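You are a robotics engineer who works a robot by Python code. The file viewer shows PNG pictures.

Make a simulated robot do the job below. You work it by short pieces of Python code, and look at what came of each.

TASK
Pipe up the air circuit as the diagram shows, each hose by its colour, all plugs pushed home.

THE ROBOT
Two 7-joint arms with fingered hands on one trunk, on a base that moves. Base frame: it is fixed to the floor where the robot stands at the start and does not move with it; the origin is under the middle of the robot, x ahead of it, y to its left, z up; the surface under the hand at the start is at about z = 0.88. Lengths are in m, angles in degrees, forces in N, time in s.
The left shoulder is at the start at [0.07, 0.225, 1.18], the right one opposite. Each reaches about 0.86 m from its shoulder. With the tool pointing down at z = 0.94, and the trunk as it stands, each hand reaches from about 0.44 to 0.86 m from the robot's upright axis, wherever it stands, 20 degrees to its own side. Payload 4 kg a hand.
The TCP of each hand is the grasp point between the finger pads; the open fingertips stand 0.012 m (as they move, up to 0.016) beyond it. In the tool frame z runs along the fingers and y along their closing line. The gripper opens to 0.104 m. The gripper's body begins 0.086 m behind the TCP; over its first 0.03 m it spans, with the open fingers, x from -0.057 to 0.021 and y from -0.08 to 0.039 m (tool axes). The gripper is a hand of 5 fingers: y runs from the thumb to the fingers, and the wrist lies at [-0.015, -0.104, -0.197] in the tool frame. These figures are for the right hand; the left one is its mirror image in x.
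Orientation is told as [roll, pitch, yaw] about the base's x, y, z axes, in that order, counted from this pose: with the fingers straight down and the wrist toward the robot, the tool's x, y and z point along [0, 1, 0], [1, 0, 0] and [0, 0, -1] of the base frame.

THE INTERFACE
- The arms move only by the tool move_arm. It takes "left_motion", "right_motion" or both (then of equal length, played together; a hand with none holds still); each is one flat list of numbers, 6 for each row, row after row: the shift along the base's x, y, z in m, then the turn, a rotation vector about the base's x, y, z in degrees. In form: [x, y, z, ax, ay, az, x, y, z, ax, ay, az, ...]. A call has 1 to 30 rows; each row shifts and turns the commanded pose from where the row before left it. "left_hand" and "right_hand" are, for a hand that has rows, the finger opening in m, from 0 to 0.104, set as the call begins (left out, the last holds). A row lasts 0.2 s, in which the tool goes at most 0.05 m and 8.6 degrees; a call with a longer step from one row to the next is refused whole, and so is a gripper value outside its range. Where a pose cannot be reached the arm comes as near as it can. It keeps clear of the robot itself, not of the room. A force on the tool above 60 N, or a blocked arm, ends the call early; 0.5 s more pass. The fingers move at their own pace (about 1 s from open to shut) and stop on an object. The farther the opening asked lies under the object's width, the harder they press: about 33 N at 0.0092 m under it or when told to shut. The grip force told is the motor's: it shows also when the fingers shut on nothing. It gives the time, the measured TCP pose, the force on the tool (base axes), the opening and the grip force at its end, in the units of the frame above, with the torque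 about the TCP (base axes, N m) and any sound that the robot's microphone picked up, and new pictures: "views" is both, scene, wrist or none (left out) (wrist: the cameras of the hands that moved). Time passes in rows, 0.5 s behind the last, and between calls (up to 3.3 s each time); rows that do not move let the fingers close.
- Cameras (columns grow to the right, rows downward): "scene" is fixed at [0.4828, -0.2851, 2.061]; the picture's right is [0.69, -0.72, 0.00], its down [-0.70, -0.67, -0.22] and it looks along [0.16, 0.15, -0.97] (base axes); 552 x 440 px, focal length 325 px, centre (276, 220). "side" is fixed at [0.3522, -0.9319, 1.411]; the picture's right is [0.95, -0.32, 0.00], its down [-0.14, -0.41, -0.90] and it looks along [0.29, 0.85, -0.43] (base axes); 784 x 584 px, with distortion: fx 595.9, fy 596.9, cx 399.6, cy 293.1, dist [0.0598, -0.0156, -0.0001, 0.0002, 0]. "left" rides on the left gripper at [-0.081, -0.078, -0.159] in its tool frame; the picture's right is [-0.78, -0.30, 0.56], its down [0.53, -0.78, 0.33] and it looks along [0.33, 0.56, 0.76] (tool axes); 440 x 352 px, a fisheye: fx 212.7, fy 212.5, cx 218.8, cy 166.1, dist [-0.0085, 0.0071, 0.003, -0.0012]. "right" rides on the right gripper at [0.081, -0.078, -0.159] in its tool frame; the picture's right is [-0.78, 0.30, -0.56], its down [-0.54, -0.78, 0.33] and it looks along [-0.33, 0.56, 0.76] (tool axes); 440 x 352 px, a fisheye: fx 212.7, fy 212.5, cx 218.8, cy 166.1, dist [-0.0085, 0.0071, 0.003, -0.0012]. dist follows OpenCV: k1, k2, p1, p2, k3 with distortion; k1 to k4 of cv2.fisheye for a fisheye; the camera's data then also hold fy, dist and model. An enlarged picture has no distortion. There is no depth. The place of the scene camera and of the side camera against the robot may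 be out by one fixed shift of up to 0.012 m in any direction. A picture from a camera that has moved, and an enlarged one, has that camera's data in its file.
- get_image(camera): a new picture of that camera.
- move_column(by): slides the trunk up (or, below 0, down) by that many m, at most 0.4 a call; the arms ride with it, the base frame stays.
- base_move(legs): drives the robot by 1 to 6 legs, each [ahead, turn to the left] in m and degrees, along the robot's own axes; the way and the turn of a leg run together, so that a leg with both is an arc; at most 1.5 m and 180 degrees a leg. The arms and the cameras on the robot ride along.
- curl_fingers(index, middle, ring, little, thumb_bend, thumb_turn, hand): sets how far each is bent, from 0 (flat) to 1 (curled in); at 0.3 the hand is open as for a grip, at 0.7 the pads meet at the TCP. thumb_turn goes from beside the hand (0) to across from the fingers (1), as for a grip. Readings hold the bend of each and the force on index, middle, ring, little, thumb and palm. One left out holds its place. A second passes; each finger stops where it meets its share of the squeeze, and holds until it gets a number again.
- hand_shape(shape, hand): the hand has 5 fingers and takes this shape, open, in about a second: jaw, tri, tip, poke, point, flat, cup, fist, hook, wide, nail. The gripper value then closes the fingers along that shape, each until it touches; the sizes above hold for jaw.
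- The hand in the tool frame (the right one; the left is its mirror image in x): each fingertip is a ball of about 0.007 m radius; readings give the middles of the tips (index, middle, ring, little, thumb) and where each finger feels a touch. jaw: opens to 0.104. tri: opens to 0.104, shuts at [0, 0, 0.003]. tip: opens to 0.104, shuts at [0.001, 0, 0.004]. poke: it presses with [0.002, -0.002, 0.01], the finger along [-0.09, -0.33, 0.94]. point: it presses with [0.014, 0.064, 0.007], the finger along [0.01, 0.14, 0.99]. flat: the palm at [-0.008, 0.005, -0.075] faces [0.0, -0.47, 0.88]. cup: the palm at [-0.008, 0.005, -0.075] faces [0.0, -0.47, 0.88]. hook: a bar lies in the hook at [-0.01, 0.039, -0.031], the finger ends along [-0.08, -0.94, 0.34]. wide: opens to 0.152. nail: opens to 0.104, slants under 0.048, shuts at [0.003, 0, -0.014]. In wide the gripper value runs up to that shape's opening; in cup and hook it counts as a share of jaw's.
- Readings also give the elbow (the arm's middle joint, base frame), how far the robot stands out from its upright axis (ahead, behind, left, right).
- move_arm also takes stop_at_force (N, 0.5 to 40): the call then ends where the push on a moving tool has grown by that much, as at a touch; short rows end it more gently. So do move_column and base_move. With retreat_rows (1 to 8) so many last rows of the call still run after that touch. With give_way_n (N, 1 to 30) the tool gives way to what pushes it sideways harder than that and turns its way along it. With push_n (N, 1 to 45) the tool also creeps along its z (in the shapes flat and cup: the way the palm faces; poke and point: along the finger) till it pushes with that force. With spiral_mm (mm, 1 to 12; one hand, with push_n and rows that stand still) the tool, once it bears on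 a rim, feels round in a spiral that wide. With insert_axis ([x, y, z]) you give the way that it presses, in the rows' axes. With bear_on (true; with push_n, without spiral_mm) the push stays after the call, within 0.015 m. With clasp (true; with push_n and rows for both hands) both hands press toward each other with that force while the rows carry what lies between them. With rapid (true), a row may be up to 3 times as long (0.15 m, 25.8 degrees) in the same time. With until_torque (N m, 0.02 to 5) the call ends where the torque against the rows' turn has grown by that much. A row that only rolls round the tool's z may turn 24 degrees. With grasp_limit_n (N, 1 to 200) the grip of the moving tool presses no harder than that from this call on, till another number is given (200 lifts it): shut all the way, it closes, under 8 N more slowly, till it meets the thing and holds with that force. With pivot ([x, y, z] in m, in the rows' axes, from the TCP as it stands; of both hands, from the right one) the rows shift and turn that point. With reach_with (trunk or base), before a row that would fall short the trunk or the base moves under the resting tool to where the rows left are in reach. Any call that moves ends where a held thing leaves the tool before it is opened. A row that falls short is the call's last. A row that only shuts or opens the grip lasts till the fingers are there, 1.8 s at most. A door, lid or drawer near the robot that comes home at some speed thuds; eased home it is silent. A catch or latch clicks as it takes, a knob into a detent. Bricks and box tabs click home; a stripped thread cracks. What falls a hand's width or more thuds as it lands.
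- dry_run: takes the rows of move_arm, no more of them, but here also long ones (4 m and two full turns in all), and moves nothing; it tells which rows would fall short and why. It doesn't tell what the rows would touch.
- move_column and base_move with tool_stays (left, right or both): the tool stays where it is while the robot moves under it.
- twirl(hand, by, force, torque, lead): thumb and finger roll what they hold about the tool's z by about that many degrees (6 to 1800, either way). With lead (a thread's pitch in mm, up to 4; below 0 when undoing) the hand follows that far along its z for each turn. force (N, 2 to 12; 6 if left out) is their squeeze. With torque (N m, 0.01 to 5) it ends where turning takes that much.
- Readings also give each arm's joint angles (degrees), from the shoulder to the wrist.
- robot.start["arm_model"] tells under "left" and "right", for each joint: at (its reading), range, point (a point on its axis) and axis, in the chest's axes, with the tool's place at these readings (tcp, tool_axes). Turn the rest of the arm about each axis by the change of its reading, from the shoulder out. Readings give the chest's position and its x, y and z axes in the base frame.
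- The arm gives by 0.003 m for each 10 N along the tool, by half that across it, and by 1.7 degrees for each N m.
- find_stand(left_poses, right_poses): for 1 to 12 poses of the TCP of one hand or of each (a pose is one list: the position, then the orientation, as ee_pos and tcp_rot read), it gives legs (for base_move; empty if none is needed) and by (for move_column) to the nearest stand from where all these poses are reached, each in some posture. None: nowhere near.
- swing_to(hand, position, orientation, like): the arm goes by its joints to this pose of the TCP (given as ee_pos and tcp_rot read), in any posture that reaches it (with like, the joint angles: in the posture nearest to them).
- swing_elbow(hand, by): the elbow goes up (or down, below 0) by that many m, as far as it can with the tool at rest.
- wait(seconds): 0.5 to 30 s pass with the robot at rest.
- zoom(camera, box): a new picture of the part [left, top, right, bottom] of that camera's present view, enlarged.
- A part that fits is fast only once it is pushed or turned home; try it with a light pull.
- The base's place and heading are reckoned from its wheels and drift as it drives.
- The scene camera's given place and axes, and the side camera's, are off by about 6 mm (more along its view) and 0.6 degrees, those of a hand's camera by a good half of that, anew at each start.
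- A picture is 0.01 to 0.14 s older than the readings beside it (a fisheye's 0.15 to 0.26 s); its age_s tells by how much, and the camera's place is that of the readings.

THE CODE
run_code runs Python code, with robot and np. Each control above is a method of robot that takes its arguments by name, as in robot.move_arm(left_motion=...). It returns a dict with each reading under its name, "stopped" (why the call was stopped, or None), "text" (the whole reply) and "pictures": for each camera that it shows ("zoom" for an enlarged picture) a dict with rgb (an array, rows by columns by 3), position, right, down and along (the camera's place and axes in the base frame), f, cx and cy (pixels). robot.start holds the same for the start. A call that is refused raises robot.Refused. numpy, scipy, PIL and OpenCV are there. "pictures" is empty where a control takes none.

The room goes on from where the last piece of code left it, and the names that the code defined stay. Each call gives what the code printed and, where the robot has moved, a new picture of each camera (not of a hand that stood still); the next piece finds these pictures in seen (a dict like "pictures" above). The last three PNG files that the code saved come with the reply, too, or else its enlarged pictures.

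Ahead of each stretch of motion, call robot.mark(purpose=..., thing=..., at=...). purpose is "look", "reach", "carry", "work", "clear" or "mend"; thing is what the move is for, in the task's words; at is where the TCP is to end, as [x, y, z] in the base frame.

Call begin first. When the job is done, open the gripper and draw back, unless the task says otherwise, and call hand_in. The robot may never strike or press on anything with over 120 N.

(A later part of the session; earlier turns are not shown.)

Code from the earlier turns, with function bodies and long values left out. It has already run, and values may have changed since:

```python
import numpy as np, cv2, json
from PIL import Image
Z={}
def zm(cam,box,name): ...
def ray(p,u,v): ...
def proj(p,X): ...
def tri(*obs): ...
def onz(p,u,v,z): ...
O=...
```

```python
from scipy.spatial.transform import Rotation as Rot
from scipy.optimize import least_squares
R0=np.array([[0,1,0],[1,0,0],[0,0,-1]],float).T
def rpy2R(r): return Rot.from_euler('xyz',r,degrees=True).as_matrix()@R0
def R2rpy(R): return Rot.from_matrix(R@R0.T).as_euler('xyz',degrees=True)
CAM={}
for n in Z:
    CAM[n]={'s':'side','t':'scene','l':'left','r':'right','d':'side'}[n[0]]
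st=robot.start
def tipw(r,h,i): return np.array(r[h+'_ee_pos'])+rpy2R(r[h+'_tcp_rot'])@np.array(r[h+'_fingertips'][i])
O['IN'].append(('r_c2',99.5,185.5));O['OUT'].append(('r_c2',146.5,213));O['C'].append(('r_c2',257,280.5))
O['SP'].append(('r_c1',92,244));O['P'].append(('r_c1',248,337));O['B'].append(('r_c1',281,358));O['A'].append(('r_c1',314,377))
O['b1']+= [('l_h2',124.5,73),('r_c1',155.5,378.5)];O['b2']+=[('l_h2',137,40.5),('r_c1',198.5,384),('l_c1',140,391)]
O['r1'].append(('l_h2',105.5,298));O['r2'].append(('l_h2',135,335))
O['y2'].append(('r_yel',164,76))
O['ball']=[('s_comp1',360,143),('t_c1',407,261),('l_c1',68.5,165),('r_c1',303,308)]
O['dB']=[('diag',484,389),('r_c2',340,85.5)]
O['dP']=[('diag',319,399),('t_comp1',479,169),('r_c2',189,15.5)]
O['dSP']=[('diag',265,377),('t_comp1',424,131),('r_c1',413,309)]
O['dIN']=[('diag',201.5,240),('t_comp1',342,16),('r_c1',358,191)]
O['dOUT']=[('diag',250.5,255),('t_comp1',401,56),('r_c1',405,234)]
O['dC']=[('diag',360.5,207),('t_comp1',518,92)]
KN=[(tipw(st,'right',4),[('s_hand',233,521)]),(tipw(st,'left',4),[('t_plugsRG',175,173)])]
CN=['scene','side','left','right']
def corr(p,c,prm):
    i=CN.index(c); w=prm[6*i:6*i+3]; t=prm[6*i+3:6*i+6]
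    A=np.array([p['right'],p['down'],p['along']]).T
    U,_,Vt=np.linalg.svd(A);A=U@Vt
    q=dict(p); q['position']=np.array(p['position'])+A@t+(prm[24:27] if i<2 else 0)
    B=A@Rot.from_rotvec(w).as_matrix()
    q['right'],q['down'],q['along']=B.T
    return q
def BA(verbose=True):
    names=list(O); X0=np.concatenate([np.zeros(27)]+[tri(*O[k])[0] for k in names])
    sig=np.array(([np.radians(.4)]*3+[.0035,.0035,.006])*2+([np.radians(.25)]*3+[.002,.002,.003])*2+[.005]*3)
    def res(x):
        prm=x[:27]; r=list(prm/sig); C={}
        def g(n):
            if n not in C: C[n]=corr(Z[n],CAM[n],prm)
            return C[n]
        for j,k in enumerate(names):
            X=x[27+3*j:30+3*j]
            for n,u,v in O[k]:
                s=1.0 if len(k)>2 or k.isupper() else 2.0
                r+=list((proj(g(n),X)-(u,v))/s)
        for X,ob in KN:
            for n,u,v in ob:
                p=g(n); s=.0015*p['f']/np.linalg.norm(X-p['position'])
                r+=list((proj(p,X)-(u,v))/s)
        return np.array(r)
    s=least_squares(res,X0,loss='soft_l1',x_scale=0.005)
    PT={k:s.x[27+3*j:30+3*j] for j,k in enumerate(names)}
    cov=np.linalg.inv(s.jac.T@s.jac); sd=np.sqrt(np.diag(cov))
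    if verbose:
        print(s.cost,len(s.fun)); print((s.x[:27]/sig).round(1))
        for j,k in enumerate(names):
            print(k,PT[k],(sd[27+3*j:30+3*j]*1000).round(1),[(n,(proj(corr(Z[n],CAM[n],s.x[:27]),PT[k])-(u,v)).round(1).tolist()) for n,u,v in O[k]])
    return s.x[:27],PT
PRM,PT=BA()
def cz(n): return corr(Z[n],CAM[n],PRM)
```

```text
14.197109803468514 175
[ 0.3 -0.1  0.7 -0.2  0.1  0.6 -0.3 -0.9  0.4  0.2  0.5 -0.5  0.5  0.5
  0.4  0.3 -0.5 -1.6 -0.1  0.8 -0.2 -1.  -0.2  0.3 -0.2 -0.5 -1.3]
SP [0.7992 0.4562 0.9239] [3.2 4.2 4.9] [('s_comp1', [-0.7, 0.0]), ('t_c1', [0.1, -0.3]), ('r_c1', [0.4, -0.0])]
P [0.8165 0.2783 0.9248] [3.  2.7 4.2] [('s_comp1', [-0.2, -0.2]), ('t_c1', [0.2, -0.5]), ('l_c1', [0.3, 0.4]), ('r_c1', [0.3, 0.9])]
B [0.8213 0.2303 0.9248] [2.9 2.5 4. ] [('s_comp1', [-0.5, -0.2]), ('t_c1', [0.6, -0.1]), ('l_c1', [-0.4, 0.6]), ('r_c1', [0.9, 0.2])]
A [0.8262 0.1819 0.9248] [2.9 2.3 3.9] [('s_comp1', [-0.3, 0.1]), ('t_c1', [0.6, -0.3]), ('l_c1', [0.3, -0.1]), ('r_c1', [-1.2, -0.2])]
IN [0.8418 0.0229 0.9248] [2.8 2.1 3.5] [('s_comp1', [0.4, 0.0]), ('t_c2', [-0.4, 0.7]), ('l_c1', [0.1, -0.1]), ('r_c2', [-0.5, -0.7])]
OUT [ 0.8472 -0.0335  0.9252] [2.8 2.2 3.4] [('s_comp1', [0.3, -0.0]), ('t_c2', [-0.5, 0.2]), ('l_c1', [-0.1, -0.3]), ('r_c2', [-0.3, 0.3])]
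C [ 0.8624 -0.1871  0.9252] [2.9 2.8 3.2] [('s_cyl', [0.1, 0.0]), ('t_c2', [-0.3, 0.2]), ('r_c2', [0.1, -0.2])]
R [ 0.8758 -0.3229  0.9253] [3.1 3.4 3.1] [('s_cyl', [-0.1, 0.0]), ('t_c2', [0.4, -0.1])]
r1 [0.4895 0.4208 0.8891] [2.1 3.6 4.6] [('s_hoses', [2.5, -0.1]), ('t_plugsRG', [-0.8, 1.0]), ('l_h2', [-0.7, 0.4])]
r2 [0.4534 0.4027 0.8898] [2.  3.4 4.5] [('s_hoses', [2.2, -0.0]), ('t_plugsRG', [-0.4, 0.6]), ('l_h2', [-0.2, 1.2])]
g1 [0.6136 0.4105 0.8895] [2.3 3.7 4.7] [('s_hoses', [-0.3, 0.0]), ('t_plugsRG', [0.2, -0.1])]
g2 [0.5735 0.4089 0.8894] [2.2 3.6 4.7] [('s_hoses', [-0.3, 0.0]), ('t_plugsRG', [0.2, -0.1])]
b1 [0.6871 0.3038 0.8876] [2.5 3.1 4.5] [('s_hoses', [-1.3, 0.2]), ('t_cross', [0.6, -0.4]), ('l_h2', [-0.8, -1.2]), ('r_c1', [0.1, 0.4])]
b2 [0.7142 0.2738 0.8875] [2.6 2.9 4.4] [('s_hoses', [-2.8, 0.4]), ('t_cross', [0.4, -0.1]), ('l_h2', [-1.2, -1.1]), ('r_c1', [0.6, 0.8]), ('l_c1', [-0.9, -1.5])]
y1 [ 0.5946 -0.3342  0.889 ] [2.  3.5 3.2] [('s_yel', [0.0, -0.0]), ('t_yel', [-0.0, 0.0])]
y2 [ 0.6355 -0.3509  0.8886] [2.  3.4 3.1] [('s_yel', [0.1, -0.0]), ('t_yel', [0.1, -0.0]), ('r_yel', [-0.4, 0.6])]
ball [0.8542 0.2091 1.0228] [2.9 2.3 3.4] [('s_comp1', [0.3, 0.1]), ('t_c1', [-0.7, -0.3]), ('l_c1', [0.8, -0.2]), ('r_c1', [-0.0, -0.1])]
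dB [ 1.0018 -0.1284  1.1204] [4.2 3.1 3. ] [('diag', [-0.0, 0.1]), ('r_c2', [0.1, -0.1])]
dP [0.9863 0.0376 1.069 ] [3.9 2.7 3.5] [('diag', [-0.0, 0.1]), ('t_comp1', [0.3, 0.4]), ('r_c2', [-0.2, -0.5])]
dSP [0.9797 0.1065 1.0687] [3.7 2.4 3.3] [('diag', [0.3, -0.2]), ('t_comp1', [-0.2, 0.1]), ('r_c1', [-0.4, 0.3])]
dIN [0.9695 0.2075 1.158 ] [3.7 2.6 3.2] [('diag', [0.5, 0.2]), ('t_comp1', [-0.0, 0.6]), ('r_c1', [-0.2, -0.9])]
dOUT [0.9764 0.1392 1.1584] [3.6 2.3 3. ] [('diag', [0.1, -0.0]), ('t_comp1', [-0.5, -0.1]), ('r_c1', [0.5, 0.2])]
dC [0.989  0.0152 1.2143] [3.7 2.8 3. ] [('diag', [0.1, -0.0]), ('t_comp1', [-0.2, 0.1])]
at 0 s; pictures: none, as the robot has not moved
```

```python
zt=0.880; zp=0.888
def oz(n,u,v,z): return onz(cz(n),u,v,z)
def tr(*obs): return tri(*[(cz(n),u,v) for n,u,v in obs])
# plug dims
print('dia',np.linalg.norm(oz('t_bplug',147,195,zp)-oz('t_bplug',210,198,zp)))
print('dia side', (307-187)/Z['s_yel']['f']*np.linalg.norm(PT['y1']-cz('s_yel')['position']),(617-506)/Z['s_yel']['f']*np.linalg.norm(PT['y2']-cz('s_yel')['position']))
for nm,pts in {'r2':[(63,329),(78,334),(143,354),(166,361)],'r1':[(101,245),(116,248),(180,265),(203,271)],'g2':[(280,109),(291,120),(338,162),(357,177)],'g1':[(348,45),(359,54),(408,95),(425,110)]}.items():
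    P=[oz('t_plugsRG',u,v,zp) for u,v in pts]; d=P[0]-P[3]
    print(nm,(P[1]+P[2])/2,np.degrees(np.arctan2(d[1],d[0])).round(1),[round(np.linalg.norm(P[i]-P[i+1])*1000,1) for i in range(3)])
for nm,pts in {'b1':[(184,112),(182,146),(176,252),(174,290)],'b2':[(350,114),(349,148),(346,255),(344,292)]}.items():
    P=[oz('t_bplug',u,v,zp) for u,v in pts]; d=P[0]-P[3]
    print(nm,(P[1]+P[2])/2,np.degrees(np.arctan2(d[1],d[0])).round(1),[round(np.linalg.norm(P[i]-P[i+1])*1000,1) for i in range(3)])
for nm,pts in {'y1':[(166,68),(173,80),(190,106),(197,118)],'y2':[(218,44),(224,56),(238,84),(243,95)]}.items():
    P=[oz('t_yel',u,v,zp) for u,v in pts]; d=P[0]-P[3]
    print(nm,(P[1]+P[2])/2,np.degrees(np.arctan2(d[1],d[0])).round(1),[round(np.linalg.norm(P[i]-P[i+1])*1000,1) for i in range(3)])
H={'red':('t_hoses',[(103,133),(160,149),(220,156),(270,175),(305,198),(316,215),(300,231),(260,235),(200,222),(140,197),(88,170)]),
'blue':('t_hoses',[(303,93),(297,150),(293,200),(274,250),(268,295),(276,325),(297,338),(319,325),(331,270),(335,170),(344,93)]),
'green':('t_hoses',[(197,66),(240,110),(320,170),(400,232),(470,305),(503,365),(503,400),(480,412),(440,400),(390,350),(340,270),(290,200),(220,150),(168,93)]),
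'yellow':('t_yel',[(197,118),(225,180),(250,280),(285,360),(330,395),(360,375),(360,320),(320,235),(265,145),(243,95)])}
HP={}
for k,(n,pts) in H.items():
    P=np.array([oz(n,u,v,0.885) for u,v in pts]); HP[k]=P; print(k,np.linalg.norm(np.diff(P,axis=0),axis=1).sum()); print(P[:,:2].round(3).tolist())
print('edge',oz('t_hoses',0,180,zt),oz('t_hoses',320,440,zt),oz('t_yel',0,142,zt),oz('t_yel',365,440,zt))
print('base',[oz('t_base',u,v,0.27) for u,v in [(265,77),(415,230),(280,407),(112,180)]])
print('estop',tr(('t_base',139,190),('s_under',91,565)))
print('shelf front/leg',oz('s_under',520,447,0),oz('s_under',556,433,0),[ (z,oz('s_under',545,330,z),oz('s_under',648,584,z)) for z in (0.15,0.2,0.25,0.3)])
print('valve top front corners',tr(('s_comp1',238,191),('t_c1',264,250)),tr(('s_comp1',355,265),('t_c1',446,389)))
print('supply top front',tr(('s_comp1',115,111),('t_c1',35,86)),tr(('s_comp1',166,140),('t_c1',134,163)))
print('gauge',tr(('s_comp1',143,87),('t_c1',76,92)))
print('throttle top front',tr(('s_comp1',454,331),('t_c2',57,86)),tr(('s_comp1',572,403),('t_c2',160,161)),'knob',tr(('s_comp1',563,314),('t_c2',129,84)))
print('cyl top front',tr(('s_cyl',112,92),('t_c2',261,232)),tr(('s_cyl',443,305),('t_c2',441,355)))
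```

```text
dia 0.015315185622278607
dia side 0.017003168144109106 0.015752957445154023
r2 [0.4538 0.4037 0.888 ] 115.8 [np.float64(6.8), np.float64(29.2), np.float64(10.3)]
r1 [0.4902 0.4218 0.888 ] 118.6 [np.float64(6.5), np.float64(28.5), np.float64(10.2)]
g2 [0.5731 0.4102 0.888 ] 92.0 [np.float64(7.1), np.float64(28.7), np.float64(10.9)]
g1 [0.6137 0.4117 0.888 ] 92.9 [np.float64(6.5), np.float64(29.2), np.float64(10.3)]
b1 [0.6853 0.3025 0.888 ] 43.5 [np.float64(9.0), np.float64(27.7), np.float64(9.9)]
b2 [0.7129 0.2724 0.888 ] 44.3 [np.float64(9.0), np.float64(28.0), np.float64(9.6)]
y1 [ 0.595  -0.3346  0.888 ] 74.9 [np.float64(10.9), np.float64(24.3), np.float64(10.8)]
y2 [ 0.6358 -0.3511  0.888 ] 68.6 [np.float64(10.6), np.float64(24.6), np.float64(9.4)]
red 0.49226779370030094
[[0.501, 0.402], [0.528, 0.348], [0.565, 0.299], [0.585, 0.248], [0.593, 0.205], [0.588, 0.184], [0.566, 0.184], [0.536, 0.209], [0.504, 0.262], [0.481, 0.324], [0.464, 0.383]]
blue 0.5368582745576975
[[0.669, 0.288], [0.622, 0.248], [0.583, 0.212], [0.535, 0.188], [0.499, 0.159], [0.484, 0.131], [0.489, 0.107], [0.513, 0.101], [0.559, 0.133], [0.634, 0.205], [0.697, 0.258]]
green 0.9735706397439734
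[[0.615, 0.387], [0.612, 0.321], [0.623, 0.216], [0.633, 0.112], [0.628, 0.01], [0.607, -0.055], [0.583, -0.079], [0.559, -0.071], [0.541, -0.036], [0.543, 0.034], [0.565, 0.126], [0.581, 0.214], [0.569, 0.303], [0.575, 0.387]]
yellow 0.4955234647052836
[[0.589, -0.357], [0.569, -0.405], [0.526, -0.47], [0.501, -0.528], [0.505, -0.57], [0.532, -0.577], [0.563, -0.551], [0.589, -0.487], [0.611, -0.41], [0.628, -0.371]]
edge [0.3965 0.4418 0.88  ] [0.4358 0.0207 0.88  ] [ 0.4672 -0.2557  0.88  ] [ 0.4994 -0.612   0.88  ]
base [array([0.1883, 0.1818, 0.27  ]), array([ 0.1901, -0.1859,  0.27  ]), array([-0.1499, -0.2233,  0.27  ]), array([-0.1058,  0.242 ,  0.27  ])]
estop (array([-0.0861,  0.1982,  0.2643]), [0.7, 0.7])
shelf front/leg [0.4372 0.4851 0.    ] [0.498  0.4963 0.    ] [(0.15, array([0.5055, 0.5755, 0.15  ]), array([0.5475, 0.0504, 0.15  ])), (0.2, array([0.4993, 0.5152, 0.2   ]), array([0.5396, 0.011 , 0.2   ])), (0.25, array([0.4931, 0.4548, 0.25  ]), array([ 0.5318, -0.0284,  0.25  ])), (0.3, array([0.487 , 0.3945, 0.3   ]), array([ 0.524 , -0.0678,  0.3   ]))]
valve top front corners (array([0.8167, 0.3058, 0.9686]), [0.7, 0.7]) (array([0.8284, 0.1543, 0.9708]), [0.9, 0.9])
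supply top front (array([0.7974, 0.4966, 0.9687]), [0.3, 0.3]) (array([0.8027, 0.4066, 0.9734]), [0.8, 0.8])
gauge (array([0.8043, 0.4553, 0.9957]), [0.3, 0.3])
throttle top front (array([0.8385, 0.0459, 0.9708]), [0.3, 0.3]) (array([ 0.8478, -0.0645,  0.9741]), [0.4, 0.4]) knob (array([ 0.8736, -0.0036,  0.9938]), [0.3, 0.3])
cyl top front (array([ 0.8609, -0.1672,  0.9704]), [0.6, 0.6]) (array([ 0.8815, -0.3422,  0.9701]), [1.4, 1.4])
at 0 s; pictures: none, as the robot has not moved
```

```python
AM=st['arm_model']['right']
AX=np.array(AM['axis']);AX/=np.linalg.norm(AX,axis=1)[:,None];PN=np.array(AM['point']);Q0=np.array(AM['at']);RG=np.array(AM['range'])
T0p=np.array(AM['tcp']);T0R=np.array(AM['tool_axes']).T
def rodr(a,t):
    K=np.array([[0,-a[2],a[1]],[a[2],0,-a[0]],[-a[1],a[0],0]]);return np.eye(3)+np.sin(t)*K+(1-np.cos(t))*K@K
def fk(q):
    R=np.eye(3);t=np.zeros(3);pts=[];axs=[]
    for i in range(7):
        pts.append(R@PN[i]+t);axs.append(R@AX[i])
        Ri=rodr(AX[i],np.radians(q[i]-Q0[i]));t=R@(PN[i]-Ri@PN[i])+t;R=R@Ri
    return R@T0p+t,R@T0R,np.array(pts),np.array(axs)
def ik(p,R,q,it=60):
    q=np.array(q,float);mid=RG.mean(1);half=(RG[:,1]-RG[:,0])/2
    for k in range(it):
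        pp,RR,pts,axs=fk(q)
        e=np.r_[p-pp,0.3*Rot.from_matrix(R@RR.T).as_rotvec()]
        J=np.vstack([np.cross(axs,pp-pts).T,0.3*axs.T])
        Ji=J.T@np.linalg.inv(J@J.T+1e-4*np.eye(6))
        z=(q-mid)/half; g=-0.15*z**5*(k<it-10)
        dq=Ji@e+(np.eye(7)-Ji@J)@g
        dq*=min(1,0.3/np.abs(dq).max())
        q=np.clip(q+np.degrees(dq),RG[:,0]+1,RG[:,1]-1)
    pp,RR,pts,axs=fk(q)
    err=np.linalg.norm(np.r_[p-pp,0.3*Rot.from_matrix(R@RR.T).as_rotvec()])
    return q,err,np.minimum(q-RG[:,0],RG[:,1]-q).min(),pts
def Rz(a): return Rot.from_euler('z',a,degrees=True).as_matrix()
def gR(phi,tilt,roll=0):
    # plug axis heading phi; index side forward; fingers lean forward by tilt
    x=np.array([1,0,0.]);z=np.array([0,0,-1.]);y=np.cross(z,x)
    return Rz(phi)@Rot.from_euler('x',roll,degrees=True).as_matrix()@Rot.from_euler('y',-tilt,degrees=True).as_matrix()@np.array([x,y,z]).T
PHI=5.65; U=Rz(PHI)[:,0]; V=Rz(PHI)[:,1]
PL={'r2':([0.4538,0.4037],115.8),'r1':([0.4902,0.4218],118.6),'g2':([0.5731,0.4102],92),'g1':([0.6137,0.4117],92.9),'b1':([0.6853,0.3025],43.5),'b2':([0.7129,0.2724],44.3),'y1':([0.595,-0.3346],74.9),'y2':([0.6358,-0.3511],68.6)}
POS={k:(np.r_[v[0],0.892],gR(v[1],10)) for k,v in PL.items()}
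for k in ['SP','P','B','A','IN','OUT','C','R']: POS[k]=(PT[k]-0.017*U,gR(PHI,10))
print(R2rpy(gR(PHI,10)),gR(PHI,10))
def evalstand(bx,by,h,zc=1.18,keys=None,pr=True):
    out={}
    for k in keys or POS:
        p,R=POS[k];pc=Rz(-h)@(p-np.array([bx,by,zc]));Rc=Rz(-h)@R
        q,err,m,pts=ik(pc,Rc,Q0)
        out[k]=(err,m,q)
        if pr: print(k,round(err*1000,1),round(m),q.round(0),'elbow',(Rz(h)@pts[3]+[bx,by,zc]).round(2),'d',np.linalg.norm(pts[5]-pts[1]).round(3))
    return out
for s in [(0.15,0,0),(0.08,0.22,45),(0.06,0.15,65),(0.13,0.28,30)]:
    print(s);evalstand(*s)
ps=lambda ks:[list(POS[k][0])+list(R2rpy(POS[k][1])) for k in ks]
for ks in (['y1','y2','OUT','C','R'],['r2','g1','b1','SP','P','A','IN'],['r2','g1','b1','SP','P','A','IN','R','y1']):
    try: print(ks,robot.find_stand(right_poses=[[float(x) for x in p] for p in ps(ks)])['text'])
    except Exception as e: print(e)
```

```text
[ 10.     0.   -84.35] [[ 0.98    0.0985  0.1728]
 [ 0.097  -0.9951  0.0171]
 [ 0.1736  0.     -0.9848]]
(0.15, 0, 0)
r2 207.7 1 [  69.  -22.  -96.   71. -144.   79.  -90.] elbow [ 0.5  -0.08  1.07] d 0.546
r1 226.2 1 [  71.  -22.  -95.   62. -140.   72.  -97.] elbow [ 0.5  -0.08  1.08] d 0.568
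g2 283.8 1 [  75.  -22.  -96.   50. -139.   80.  -80.] elbow [ 0.51 -0.08  1.1 ] d 0.597
g1 296.0 1 [  76.  -22.  -96.   43. -137.   74.  -86.] elbow [ 0.51 -0.08  1.11] d 0.611
b1 319.5 1 [  79.  -22.  -99.   26. -129.   94.  -56.] elbow [ 0.51 -0.08  1.12] d 0.632
b2 283.7 1 [  79.  -22.  -99.   24. -129.   90.  -60.] elbow [ 0.51 -0.08  1.12] d 0.634
y1 0.0 14 [  43.   86.  -62.  130. -139.   54. -102.] elbow [ 0.25 -0.55  1.16] d 0.308
y2 0.0 21 [  49.   80.  -65.  123. -137.   59. -101.] elbow [ 0.28 -0.55  1.14] d 0.343
SP 600.9 1 [  86.  -22.  -88.    3. -130.  109.  -29.] elbow [ 0.52 -0.08  1.16] d 0.641
P 408.9 1 [  85.  -22.  -91.    3. -129.  106.  -41.] elbow [ 0.52 -0.08  1.15] d 0.641
B 353.7 1 [  84.  -22.  -92.    3. -128.  104.  -44.] elbow [ 0.52 -0.08  1.15] d 0.641
A 295.8 1 [  84.  -22.  -94.    3. -127.  102.  -47.] elbow [ 0.52 -0.08  1.15] d 0.641
IN 69.9 1 [  85.  -22. -103.   10. -116.   96.  -55.] elbow [ 0.52 -0.08  1.15] d 0.641
OUT 0.0 10 [  89.  -13. -107.   32. -110.   97.  -47.] elbow [ 0.54 -0.13  1.17] d 0.626
C 0.0 23 [  93.   12. -110.   55. -111.   92.  -47.] elbow [ 0.55 -0.27  1.19] d 0.586
R 0.0 29 [  92.   26. -107.   56. -117.   86.  -58.] elbow [ 0.52 -0.35  1.18] d 0.584
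(0.08, 0.22, 45)
r2 0.0 1 [  81.   46. -107.  143. -149.   92.  -56.] elbow [0.62 0.12 1.14] d 0.244
r1 0.0 7 [  75.   52.  -97.  137. -148.   86.  -70.] elbow [0.61 0.09 1.12] d 0.274
g2 0.0 17 [  85.   51. -105.  127. -140.   91.  -52.] elbow [0.62 0.09 1.16] d 0.322
g1 0.0 22 [  81.   55.  -99.  122. -141.   86.  -61.] elbow [0.61 0.07 1.15] d 0.347
b1 0.0 14 [  91.   59. -109.  113. -124.  101.  -28.] elbow [0.61 0.05 1.18] d 0.385
b2 0.0 16 [  85.   65. -102.  113. -129.   99.  -36.] elbow [0.6  0.01 1.16] d 0.388
y1 120.4 1 [ 107.  146.  -96.   82.  -88.   56. -171.] elbow [ 0.25 -0.21  1.1 ] d 0.509
y2 76.0 1 [ 105.  146.  -99.   75.  -89.   50. -171.] elbow [ 0.25 -0.21  1.11] d 0.533
SP 0.0 10 [  89.   15. -109.   33. -101.  105.  -31.] elbow [0.56 0.29 1.17] d 0.624
P 0.0 11 [  97.   49. -114.   76. -104.  104.  -22.] elbow [0.62 0.1  1.2 ] d 0.528
B 0.0 11 [  97.   57. -111.   82. -109.  104.  -24.] elbow [0.61 0.06 1.2 ] d 0.51
A 0.0 10 [  94.   65. -107.   86. -114.  105.  -28.] elbow [0.6  0.01 1.18] d 0.496
IN 0.0 15 [  65.   86.  -74.   90. -125.  100.  -44.] elbow [ 0.55 -0.09  1.17] d 0.482
OUT 0.0 22 [  52.   92.  -65.   88. -123.   93.  -49.] elbow [ 0.53 -0.12  1.18] d 0.489
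C 0.0 44 [  45.  102.  -70.   72. -114.   71.  -64.] elbow [ 0.5  -0.14  1.22] d 0.54
R 0.0 38 [  54.   96.  -84.   40. -102.   58.  -91.] elbow [ 0.51 -0.13  1.19] d 0.615
(0.06, 0.15, 65)
r2 10.5 1 [  69.   67.  -94.  143. -150.   94.  -58.] elbow [0.62 0.12 1.13] d 0.242
r1 0.0 6 [  62.   71.  -83.  138. -149.   86.  -69.] elbow [0.62 0.09 1.12] d 0.265
g2 0.0 15 [  71.   72.  -89.  129. -142.   93.  -53.] elbow [0.62 0.09 1.14] d 0.313
g1 0.0 20 [  65.   75.  -82.  124. -142.   87.  -61.] elbow [0.62 0.07 1.14] d 0.338
b1 0.0 11 [  69.   81.  -86.  115. -127.  104.  -30.] elbow [0.61 0.04 1.16] d 0.376
b2 0.0 16 [  57.   86.  -74.  115. -129.   99.  -36.] elbow [0.61 0.01 1.16] d 0.38
y1 271.5 1 [ 133.  146.  -57.   90. -116.   92. -171.] elbow [ 0.39 -0.15  1.01] d 0.482
y2 263.2 1 [ 127.  146.  -67.   86. -115.   80. -171.] elbow [ 0.38 -0.16  1.03] d 0.495
SP 0.0 9 [  90.   38. -109.   40. -101.  106.  -28.] elbow [0.58 0.29 1.17] d 0.615
P 0.0 6 [  90.   72. -102.   79. -111.  109.  -23.] elbow [0.62 0.09 1.18] d 0.52
B 0.0 5 [  81.   80.  -91.   84. -115.  110.  -26.] elbow [0.62 0.05 1.17] d 0.502
A 0.0 7 [  65.   87.  -75.   88. -117.  108.  -29.] elbow [0.61 0.01 1.17] d 0.489
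IN 0.0 34 [  34.  110.  -66.   91. -105.   81.  -36.] elbow [ 0.56 -0.06  1.27] d 0.477
OUT 0.0 33 [  37.  114.  -75.   89. -104.   74.  -41.] elbow [ 0.54 -0.07  1.28] d 0.485
C 0.0 28 [  53.  119.  -97.   73. -102.   61.  -61.] elbow [ 0.51 -0.11  1.26] d 0.539
R 0.0 30 [  85.  117. -111.   40. -106.   58.  -92.] elbow [ 0.51 -0.13  1.19] d 0.615
(0.13, 0.28, 30)
r2 19.1 1 [  89.   28. -116.  143. -148.   91.  -48.] elbow [0.63 0.15 1.17] d 0.242
r1 0.0 4 [  82.   36. -106.  140. -149.   86.  -65.] elbow [0.63 0.1  1.13] d 0.259
g2 0.0 14 [  91.   35. -112.  130. -138.   90.  -46.] elbow [0.63 0.11 1.18] d 0.306
g1 0.0 19 [  87.   40. -107.  125. -140.   86.  -57.] elbow [0.63 0.08 1.16] d 0.331
b1 0.0 17 [  96.   43. -116.  117. -121.   98.  -23.] elbow [0.63 0.06 1.2 ] d 0.368
b2 0.0 18 [  92.   51. -111.  117. -126.   97.  -32.] elbow [0.62 0.02 1.18] d 0.371
y1 137.1 1 [ 114.  141. -100.   79.  -89.   59. -171.] elbow [ 0.22 -0.18  1.08] d 0.519
y2 92.8 1 [ 111.  134. -103.   74.  -89.   53. -171.] elbow [ 0.26 -0.2   1.1 ] d 0.536
SP 0.0 10 [  92.    4. -113.   45.  -96.  105.  -25.] elbow [0.59 0.28 1.19] d 0.607
P 0.0 14 [ 100.   36. -117.   82. -100.  101.  -19.] elbow [0.63 0.1  1.22] d 0.511
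B 0.0 13 [ 100.   44. -116.   87. -105.  102.  -21.] elbow [0.63 0.06 1.21] d 0.493
A 0.0 13 [  99.   52. -114.   90. -110.  102.  -24.] elbow [0.62 0.01 1.2 ] d 0.479
IN 0.0 14 [  83.   75.  -93.   94. -125.  101.  -44.] elbow [ 0.55 -0.1   1.17] d 0.467
OUT 0.0 18 [  74.   80.  -83.   91. -128.   97.  -51.] elbow [ 0.53 -0.12  1.16] d 0.476
C 0.0 35 [  58.   89.  -69.   75. -126.   80.  -69.] elbow [ 0.49 -0.15  1.17] d 0.531
R 0.0 42 [  65.   85.  -77.   44. -119.   64.  -93.] elbow [ 0.5  -0.14  1.16] d 0.609
['y1', 'y2', 'OUT', 'C', 'R'] legs: [[0.0, 18.4], [0.2372, 0.0], [0.0, -18.4]]
by: 0.0
['r2', 'g1', 'b1', 'SP', 'P', 'A', 'IN'] legs: [[0.0, 33.7], [0.2704, 0.0], [0.0, 26.3]]
by: 0.0
['r2', 'g1', 'b1', 'SP', 'P', 'A', 'IN', 'R', 'y1'] legs: [[0.0, 33.7], [0.2704, 0.0], [0.0, 26.3]]
by: 0.0
at 0 s; pictures: scene, side
```

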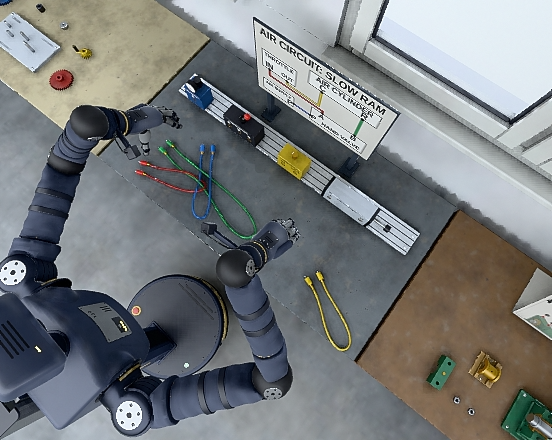

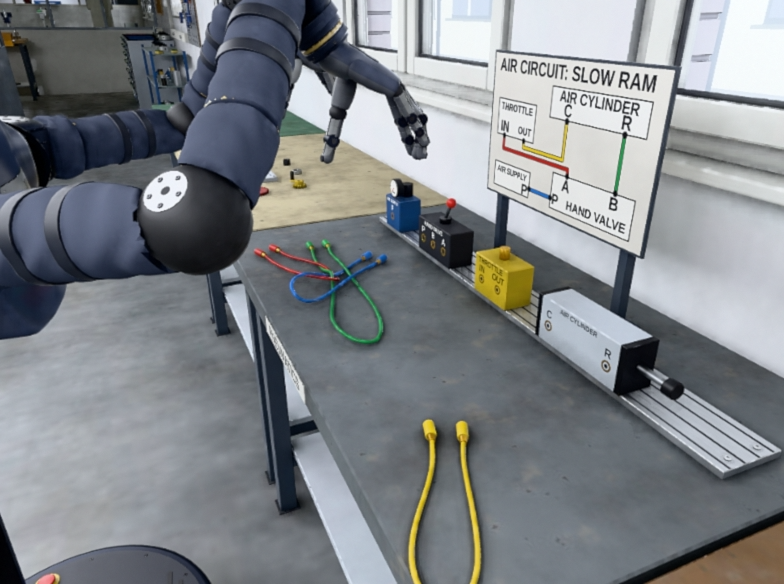

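```python
import itertools,time
for k in ['SP','P','B','A','IN','OUT','C','R']: POS[k]=(PT[k]-0.017*U,gR(PHI,10))
def score(bx,by,h,zc,keys):
    w=1e9
    for k in keys:
        p,R=POS[k];pc=Rz(-h)@(p-np.array([bx,by,zc]));Rc=Rz(-h)@R
        q,err,m,pts=ik(pc,Rc,[85,50,-95,90,-120,95,-55],it=30)
        d=np.linalg.norm(pts[5]-pts[1])
        m=min(m,(0.641-d)*600) if err<1e-3 else -err*1000
        w=min(w,m)
        if w<2: break
    return w
t=time.time();res=[]
for u in (0.15,0.2):
  for v in (0.2,0.25,0.3,0.35,0.4):
    for h in (0,10,20,30,45):
      for zc in (1.18,1.26,1.34):
        b=u*U+v*V
        res.append((round(score(b[0],b[1],h,zc,['SP','y1','R','r2','b1','P']),1),round(score(b[0],b[1],h,zc,['SP','R','r2','b1','P']),1),u,v,h,zc))
print(time.time()-t)
print(sorted(res,reverse=True)[:12]);print(sorted(res,key=lambda r:-r[1])[:12])
```

```text
10.435502290725708
[(np.float64(5.7), np.float64(5.7), 0.2, 0.2, 30, 1.18), (np.float64(4.8), np.float64(4.8), 0.2, 0.25, 30, 1.26), (np.float64(4.5), np.float64(4.5), 0.15, 0.2, 45, 1.26), (np.float64(3.5), np.float64(3.5), 0.2, 0.2, 30, 1.26), (np.float64(2.2), np.float64(2.2), 0.15, 0.25, 30, 1.26), (np.float64(1.9), np.float64(1.9), 0.15, 0.25, 30, 1.18), (np.float64(1.8), np.float64(6.7), 0.2, 0.2, 45, 1.26), (np.float64(1.8), np.float64(1.8), 0.2, 0.4, 0, 1.26), (np.float64(1.2), np.float64(-100.0), 0.2, 0.25, 45, 1.18), (np.float64(1.0), np.float64(-12.7), 0.2, 0.35, 30, 1.26), (np.float64(0.6), np.float64(0.6), 0.2, 0.25, 20, 1.26), (np.float64(0.2), np.float64(0.2), 0.15, 0.35, 20, 1.34)]
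[(np.float64(1.8), np.float64(6.7), 0.2, 0.2, 45, 1.26), (np.float64(5.7), np.float64(5.7), 0.2, 0.2, 30, 1.18), (np.float64(4.8), np.float64(4.8), 0.2, 0.25, 30, 1.26), (np.float64(-98.5), np.float64(4.6), 0.2, 0.25, 20, 1.18), (np.float64(4.5), np.float64(4.5), 0.15, 0.2, 45, 1.26), (np.float64(3.5), np.float64(3.5), 0.2, 0.2, 30, 1.26), (np.float64(2.2), np.float64(2.2), 0.15, 0.25, 30, 1.26), (np.float64(1.9), np.float64(1.9), 0.15, 0.25, 30, 1.18), (np.float64(1.8), np.float64(1.8), 0.2, 0.4, 0, 1.26), (np.float64(-45.2), np.float64(1.0), 0.2, 0.2, 45, 1.34), (np.float64(-8.9), np.float64(0.6), 0.15, 0.3, 45, 1.18), (np.float64(0.6), np.float64(0.6), 0.2, 0.25, 20, 1.26)]
at 0 s; pictures: none, as the robot has not moved
```

```python
print(gR(PHI,10,15)@np.array([-0.015,-0.104,-0.197]),gR(PHI,10,0)@np.array([-0.015,-0.104,-0.197]))
def arc(s,leg):
    x,y,h=s;d,a=leg
    c=d if abs(a)<1e-6 else d*np.sinc(a/360)
    return (x+c*np.cos(np.radians(h+a/2)),y+c*np.sin(np.radians(h+a/2)),h+a)
for leg in ([0.07,40],[0.1,30],[0.08,35]):
    s=arc((0,0,0),leg);print(leg,np.round(s,3));evalstand(*s,zc=1.18,keys=['y1','y2','OUT','C'])
for roll in (0,15):
    for k in ['SP','P','B','A','IN','R']: POS[k]=(PT[k]-0.017*U,gR(PHI,10,roll))
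    for s,zc in (((0.133,0.12,70),1.28),((0.11,0.14,65),1.28),((0.11,0.14,65),1.22)):
        print(roll,s,zc);evalstand(*s,zc=zc,keys=['r2','r1','g1','b1','SP','P','B','A','IN','R'])
```

```text
[-0.0538  0.0458  0.2118] [-0.059   0.0987  0.1914]
[0.07, 40] [ 0.064  0.023 40.   ]
y1 0.0 8 [  66.  139. -107.  122. -131.   22. -108.] elbow [ 0.24 -0.42  1.27] d 0.346
y2 0.0 14 [  65.  133. -104.  116. -130.   26. -102.] elbow [ 0.28 -0.42  1.26] d 0.375
OUT 0.0 15 [  94.   56. -108.   73. -113.  100.  -36.] elbow [ 0.59 -0.17  1.19] d 0.54
C 0.0 18 [  82.   75.  -91.   76. -125.   97.  -50.] elbow [ 0.54 -0.28  1.17] d 0.528
[0.1, 30] [ 0.095  0.026 30.   ]
y1 0.0 17 [  69.  130. -103.  127. -134.   30. -106.] elbow [ 0.24 -0.46  1.25] d 0.321
y2 0.0 23 [  66.  124.  -99.  121. -134.   33.  -99.] elbow [ 0.28 -0.46  1.25] d 0.351
OUT 0.0 16 [  96.   41. -112.   71. -109.   99.  -33.] elbow [ 0.6  -0.18  1.2 ] d 0.544
C 0.0 18 [  91.   62. -103.   78. -121.   97.  -45.] elbow [ 0.56 -0.29  1.18] d 0.524
[0.08, 35] [ 0.075  0.024 35.   ]
y1 0.0 13 [  68.  134. -104.  124. -132.   26. -107.] elbow [ 0.24 -0.44  1.26] d 0.335
y2 0.0 19 [  66.  128. -101.  118. -132.   29. -100.] elbow [ 0.27 -0.44  1.25] d 0.365
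OUT 0.0 16 [  95.   48. -110.   70. -111.   99.  -35.] elbow [ 0.59 -0.17  1.19] d 0.546
C 0.0 19 [  88.   68.  -98.   76. -123.   96.  -48.] elbow [ 0.55 -0.28  1.17] d 0.53
0 (0.133, 0.12, 70) 1.28
r2 0.0 4 [  72.   47. -119.  135. -160.   97.  -31.] elbow [0.66 0.24 1.2 ] d 0.285
r1 0.0 1 [  64.   56. -107.  131. -163.   89.  -46.] elbow [0.68 0.18 1.19] d 0.3
g1 0.0 11 [  61.   66.  -97.  121. -153.   88.  -41.] elbow [0.69 0.13 1.2 ] d 0.348
b1 0.0 16 [  60.   74.  -94.  116. -131.   99.   -9.] elbow [0.69 0.09 1.22] d 0.372
SP 0.0 14 [  80.   42. -107.   52.  -99.  101.  -11.] elbow [0.65 0.27 1.23] d 0.593
P 0.0 13 [  69.   75.  -93.   88. -110.  102.   -6.] elbow [0.7  0.09 1.24] d 0.487
B 0.0 15 [  58.   82.  -83.   94. -112.  100.   -7.] elbow [0.69 0.05 1.25] d 0.466
A 0.0 19 [  45.   89.  -75.   98. -112.   96.   -8.] elbow [0.69 0.02 1.27] d 0.449
IN 0.0 38 [  29.  109.  -82.  103. -109.   69.  -13.] elbow [ 0.65 -0.04  1.36] d 0.43
R 0.0 15 [  87.  132. -127.   62. -114.   49.  -70.] elbow [ 0.54 -0.17  1.28] d 0.57
0 (0.11, 0.14, 65) 1.28
r2 0.0 2 [  69.   49. -116.  134. -162.   93.  -39.] elbow [0.65 0.2  1.19] d 0.287
r1 4.9 1 [  63.   57. -105.  130. -163.   85.  -52.] elbow [0.66 0.15 1.19] d 0.306
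g1 0.0 11 [  62.   64.  -96.  119. -153.   85.  -46.] elbow [0.66 0.11 1.2 ] d 0.359
b1 0.0 17 [  63.   71.  -96.  113. -132.   98.  -14.] elbow [0.67 0.08 1.22] d 0.387
SP 0.0 14 [  80.   36. -106.   44. -101.  101.  -17.] elbow [0.62 0.28 1.22] d 0.608
P 0.0 14 [  74.   69.  -98.   83. -111.  101.  -10.] elbow [0.67 0.1  1.24] d 0.506
B 0.0 15 [  66.   77.  -90.   89. -114.  100.  -12.] elbow [0.67 0.05 1.24] d 0.487
A 0.0 17 [  55.   84.  -80.   93. -116.   98.  -14.] elbow [0.66 0.01 1.25] d 0.471
IN 0.0 41 [  32.  104.  -77.   97. -112.   74.  -19.] elbow [ 0.63 -0.05  1.33] d 0.453
R 0.0 20 [  94.  124. -127.   54. -115.   52.  -76.] elbow [ 0.53 -0.16  1.26] d 0.588
0 (0.11, 0.14, 65) 1.22
r2 0.0 3 [  77.   52. -112.  141. -153.   98.  -41.] elbow [0.66 0.2  1.16] d 0.25
r1 0.0 7 [  68.   60.  -99.  137. -155.   91.  -56.] elbow [0.66 0.14 1.15] d 0.271
g1 0.0 18 [  68.   68.  -93.  125. -146.   90.  -50.] elbow [0.67 0.1  1.17] d 0.33
b1 0.0 11 [  71.   75.  -95.  119. -128.  104.  -18.] elbow [0.67 0.07 1.18] d 0.36
SP 0.0 10 [  88.   39. -111.   51.  -97.  105.  -16.] elbow [0.63 0.27 1.21] d 0.595
P 0.0 7 [  84.   72. -101.   88. -109.  108.  -12.] elbow [0.67 0.09 1.2 ] d 0.49
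B 0.0 7 [  74.   80.  -90.   93. -113.  108.  -14.] elbow [0.67 0.04 1.2 ] d 0.47
A 0.0 9 [  58.   87.  -75.   97. -114.  106.  -17.] elbow [ 0.65 -0.    1.21] d 0.454
IN 0.0 36 [  32.  111.  -71.  102. -108.   78.  -24.] elbow [ 0.61 -0.07  1.31] d 0.435
R 0.0 22 [  78.  125. -116.   60. -107.   53.  -77.] elbow [ 0.52 -0.17  1.25] d 0.575
15 (0.133, 0.12, 70) 1.28
r2 0.0 4 [  72.   47. -119.  135. -160.   97.  -31.] elbow [0.66 0.24 1.2 ] d 0.285
r1 0.0 1 [  64.   56. -107.  131. -163.   89.  -46.] elbow [0.68 0.18 1.19] d 0.3
g1 0.0 11 [  61.   66.  -97.  121. -153.   88.  -41.] elbow [0.69 0.13 1.2 ] d 0.348
b1 0.0 16 [  60.   74.  -94.  116. -131.   99.   -9.] elbow [0.69 0.09 1.22] d 0.372
SP 0.0 22 [  76.   55.  -95.   68. -104.   93.   -5.] elbow [0.68 0.21 1.23] d 0.552
P 0.0 26 [  50.   84.  -72.   96. -109.   89.   -6.] elbow [0.69 0.04 1.25] d 0.457
B 0.0 32 [  42.   92.  -69.  100. -108.   83.   -7.] elbow [0.68 0.01 1.28] d 0.441
A 0.0 40 [  37.   99.  -70.  103. -106.   75.   -9.] elbow [ 0.67 -0.02  1.31] d 0.429
IN 0.0 31 [  36.  116.  -91.  103. -102.   51.  -21.] elbow [ 0.63 -0.07  1.38] d 0.43
R 0.0 13 [  99.  134. -117.   48. -102.   56.  -98.] elbow [ 0.53 -0.18  1.24] d 0.601
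15 (0.11, 0.14, 65) 1.28
r2 0.0 2 [  69.   49. -116.  134. -162.   93.  -39.] elbow [0.65 0.2  1.19] d 0.287
r1 4.9 1 [  63.   57. -105.  130. -163.   85.  -52.] elbow [0.66 0.15 1.19] d 0.306
g1 0.0 11 [  62.   64.  -96.  119. -153.   85.  -46.] elbow [0.66 0.11 1.2 ] d 0.359
b1 0.0 17 [  63.   71.  -96.  113. -132.   98.  -14.] elbow [0.67 0.08 1.22] d 0.387
SP 0.0 23 [  78.   49.  -96.   62. -104.   92.  -10.] elbow [0.65 0.21 1.23] d 0.569
P 0.0 25 [  58.   78.  -77.   91. -111.   90.  -11.] elbow [0.66 0.04 1.24] d 0.478
B 0.0 29 [  48.   86.  -71.   95. -111.   86.  -13.] elbow [0.66 0.   1.26] d 0.463
A 0.0 35 [  41.   93.  -69.   98. -109.   80.  -15.] elbow [ 0.65 -0.03  1.28] d 0.452
IN 0.0 37 [  37.  110.  -85.   97. -102.   56.  -27.] elbow [ 0.61 -0.08  1.36] d 0.453
R 0.0 22 [ 108.  125. -117.   38. -107.   59. -104.] elbow [ 0.53 -0.16  1.22] d 0.619
15 (0.11, 0.14, 65) 1.22
r2 0.0 3 [  77.   52. -112.  141. -153.   98.  -41.] elbow [0.66 0.2  1.16] d 0.25
r1 0.0 7 [  68.   60.  -99.  137. -155.   91.  -56.] elbow [0.66 0.14 1.15] d 0.271
g1 0.0 18 [  68.   68.  -93.  125. -146.   90.  -50.] elbow [0.67 0.1  1.17] d 0.33
b1 0.0 11 [  71.   75.  -95.  119. -128.  104.  -18.] elbow [0.67 0.07 1.18] d 0.36
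SP 0.0 18 [  87.   51. -100.   67. -100.   97.  -10.] elbow [0.66 0.21 1.2 ] d 0.556
P 0.0 17 [  65.   81.  -76.   95. -109.   98.  -13.] elbow [0.66 0.03 1.2 ] d 0.464
B 0.0 21 [  52.   89.  -66.   99. -108.   94.  -15.] elbow [ 0.65 -0.01  1.21] d 0.448
A 0.0 28 [  42.   97.  -62.  101. -105.   87.  -18.] elbow [ 0.64 -0.04  1.24] d 0.437
IN 0.0 30 [ 42. 117. -81. 101. -99.  64. -32.] elbow [ 0.58 -0.1   1.32] d 0.438
R 0.0 21 [  93.  126. -109.   44.  -99.   62. -101.] elbow [ 0.52 -0.17  1.2 ] d 0.608
at 0 s; pictures: none, as the robot has not moved
```

```python
S={'r':st}
def show(r,keys=('time_s','stopped','right_ee_pos','right_tcp_rot','right_force','right_ft_torque','right_finger_gap','right_finger_force','right_finger forces','right_joint angles')):
    S['r']=r
    print({k.replace('right_',''):(np.round(r[k],4).tolist() if isinstance(r.get(k),(list,np.ndarray)) else r.get(k)) for k in keys})
    skip=('left_','right_ee','right_tcp','right_force','right_ft','right_finger_','right_finger f','right_joint','right_shape','right_bend','right_fingertips','right_elbow','trunk','robot x','stands','chest','time_s')
    for l in r['text'].split('\n'):
        if not l.startswith(skip): print('  >',l)
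    return r
def cur():
    r=S['r'];return np.array(r['right_ee_pos'],float),rpy2R(r['right_tcp_rot'])
def rows_for(wps,vmax=0.04,wmax=7.5,nmin=3,ease=True,start=None):
    # wps: list of (pos,R); smooth path through them
    from scipy.interpolate import PchipInterpolator
    p0,Ra=start or cur()
    P=[p0]+[np.array(w[0],float) for w in wps];Rs=[Ra]+[w[1] for w in wps]
    rv=[Rot.from_matrix(R@Ra.T).as_rotvec(degrees=True) for R in Rs]
    d=[max(np.linalg.norm(P[i+1]-P[i])/vmax,np.linalg.norm(rv[i+1]-rv[i])/wmax,1e-3) for i in range(len(P)-1)]
    s=np.r_[0,np.cumsum(d)]
    f=PchipInterpolator(s,np.c_[np.array(P),np.array(rv)])
    ss=np.linspace(0,s[-1],400);Y=f(ss)
    dl=np.maximum(np.linalg.norm(np.diff(Y[:,:3],axis=0),axis=1)/vmax,np.linalg.norm(np.diff(Y[:,3:],axis=0),axis=1)/wmax)
    L=np.r_[0,np.cumsum(dl+1e-9)]
    n=max(nmin,int(np.ceil(L[-1]))+(2 if ease else 0))
    while True:
        w=np.ones(n)
        if ease:
            for i,a in enumerate((0.35,0.75)):
                if i<n: w[i]=min(w[i],a)
            for i,a in enumerate((0.25,0.55,0.85)):
                if i<n: w[-1-i]=min(w[-1-i],a)
        if L[-1]/w.sum()<=1.1: break
        n+=1
    t=np.r_[0,np.cumsum(w)]/w.sum()*L[-1]
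    Yk=f(np.interp(t,L,ss));rows=[]
    for i in range(n):
        dR=Rot.from_rotvec(Yk[i+1,3:],degrees=True)*Rot.from_rotvec(Yk[i,3:],degrees=True).inv()
        rows+=list(Yk[i+1,:3]-Yk[i,:3])+list(dR.as_rotvec(degrees=True))
    return [float(x) for x in rows]
def go(wps,vmax=0.04,wmax=7.5,nmin=3,ease=True,still=0,**kw):
    rows=rows_for(wps,vmax,wmax,nmin,ease)+[0.]*6*still
    print('rows',len(rows)//6)
    return show(robot.move_arm(right_motion=rows,**kw))
def dry(wps,**k):
    rows=rows_for(wps,**k);print('rows',len(rows)//6);print(robot.dry_run(right_motion=rows)['text'])
def mark(p,t,a): robot.mark(purpose=p,thing=t,at=[float(x) for x in a])
mark('reach','yellow hose plug',[0.636,-0.351,0.89])
r=show(robot.base_move(legs=[[0.1,30]],tool_stays='right'))
print(r['robot x, y, heading'],r['chest position'])
r=show(robot.hand_shape(shape='tri',hand='right'))
print(r['right_fingertips'],r['right_bend'])
```

```text
{'time_s': 4.0, 'stopped': None, 'ee_pos': [0.5641, -0.1849, 1.2292], 'tcp_rot': [0.0, -0.2, -0.9], 'force': [-0.1, 0.4, -0.6], 'ft_torque': [0.03, 0.02, -0.02], 'finger_gap': 0.1037, 'finger_force': 0.0, 'finger forces': [0.0, 0.1, 0.0, 0.0, 0.0, 0.0], 'joint angles': [118.0, 76.4, -65.4, 121.7, -92.2, 115.3, -119.2]}
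  > cut short: leg 1
[0.0683, 0.0145, 22.0] [0.0724, 0.0137, 1.1756]
{'time_s': 5.0, 'stopped': None, 'ee_pos': [0.5637, -0.1851, 1.2293], 'tcp_rot': [0.0, -0.2, -1.0], 'force': [0.6, -0.2, 0.4], 'ft_torque': [0.0, 0.0, -0.03], 'finger_gap': 0.1019, 'finger_force': 0.0, 'finger forces': [0.1, 0.1, 0.1, 0.0, 0.1, 0.0], 'joint angles': [118.0, 76.4, -65.4, 121.7, -92.2, 115.3, -119.2]}
[[0.0096, 0.0577, 0.0031], [-0.0091, 0.0589, 0.0043], [-0.0247, -0.0072, -0.0533], [-0.0377, -0.0095, -0.0548], [-0.0001, -0.0587, 0.0015]] [0.31, 0.3, 0.93, 0.92, 0.3, 0.97]
at 5 s; pictures: scene, right, left, side
```

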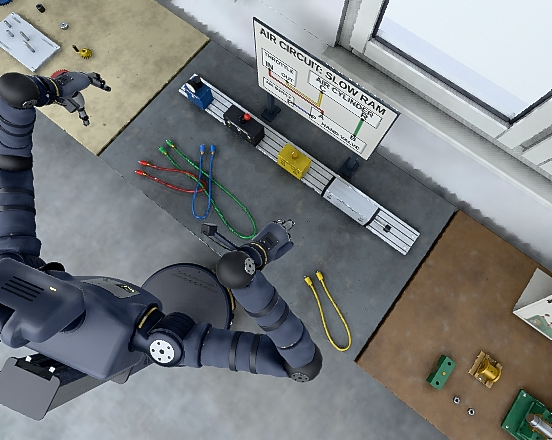

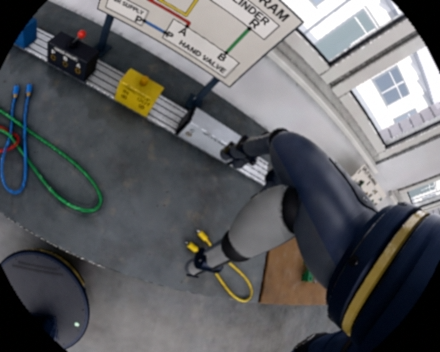

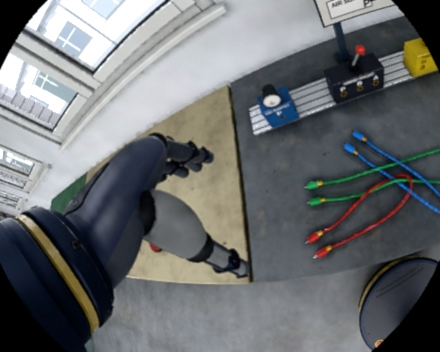

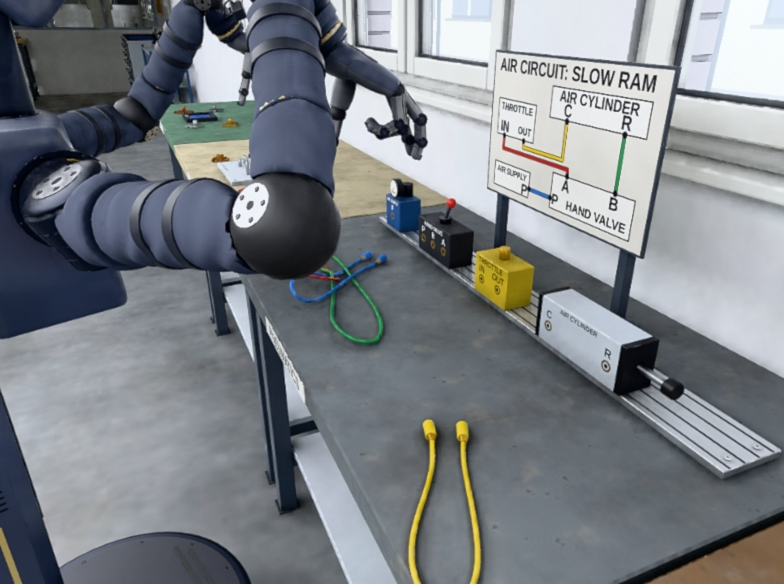

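```python
r=S['r'];print(r['chest axes'],r['chest position'],r['robot x, y, heading'])
ca=np.array(r['chest axes']);h=np.degrees(np.arctan2(ca[0][1],ca[0][0]));print(h)
for roll in (0,15):
    for k in ['OUT','C']: POS[k]=(PT[k]-0.017*U,gR(PHI,10,roll))
    evalstand(*r['chest position'][:2],h,keys=['y1','y2','OUT','C'])
def zz(cam,box,name):
    r=robot.zoom(camera=cam,box=[int(round(b)) for b in box]);p=r['pictures']['zoom'];Z[name]=p;CAM[name]=cam
    Image.fromarray(p['rgb']).save(name+'.png');return p
zz('right',[100,50,270,190],'r2_c2');zz('right',[170,215,270,315],'r2_yel');zz('side',[290,20,450,175],'s2_hand')
for k in ('IN','OUT','C'):print(k,proj(cz('r2_c2'),PT[k]))
print(proj(cz('r2_yel'),PT['y2']))
for i in range(5):print(i,proj(cz('s2_hand'),tipw(r,'right',i)))
```

```text
[[0.9288, 0.3705, -0.0001], [-0.3705, 0.9288, 0.0001], [0.0001, 0.0, 1.0]] [0.0721, 0.0137, 1.1756] [0.0683, 0.0145, 21.9]
21.747146090223463
y1 0.0 20 [  58.  113.  -88.  124. -136.   35.  -98.] elbow [ 0.25 -0.49  1.24] d 0.334
y2 0.0 27 [  50.  108.  -79.  117. -134.   38.  -94.] elbow [ 0.28 -0.49  1.24] d 0.368
OUT 0.0 19 [  92.   21. -110.   48. -109.   96.  -43.] elbow [ 0.55 -0.14  1.18] d 0.602
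C 0.0 23 [  92.   42. -107.   60. -116.   92.  -50.] elbow [ 0.54 -0.26  1.18] d 0.575
y1 0.0 20 [  58.  113.  -88.  124. -136.   35.  -98.] elbow [ 0.25 -0.49  1.24] d 0.334
y2 0.0 27 [  50.  108.  -79.  117. -134.   38.  -94.] elbow [ 0.28 -0.49  1.24] d 0.368
OUT 0.0 25 [  91.   30. -101.   55. -105.   90.  -43.] elbow [ 0.55 -0.2   1.18] d 0.586
C 0.0 28 [  89.   48.  -97.   60. -111.   87.  -55.] elbow [ 0.52 -0.3   1.17] d 0.574
IN [ 88.6756 179.4861]
OUT [136.8942 207.8065]
C [249.7722 274.3227]
[156.76    66.2131]
0 [544.6671 501.7906]
1 [565.214  516.3259]
2 [386.4396 362.9807]
3 [389.9068 364.9741]
4 [223.3886 529.4006]
at 5 s; pictures: r2_c2.png, r2_yel.png, s2_hand.png
```

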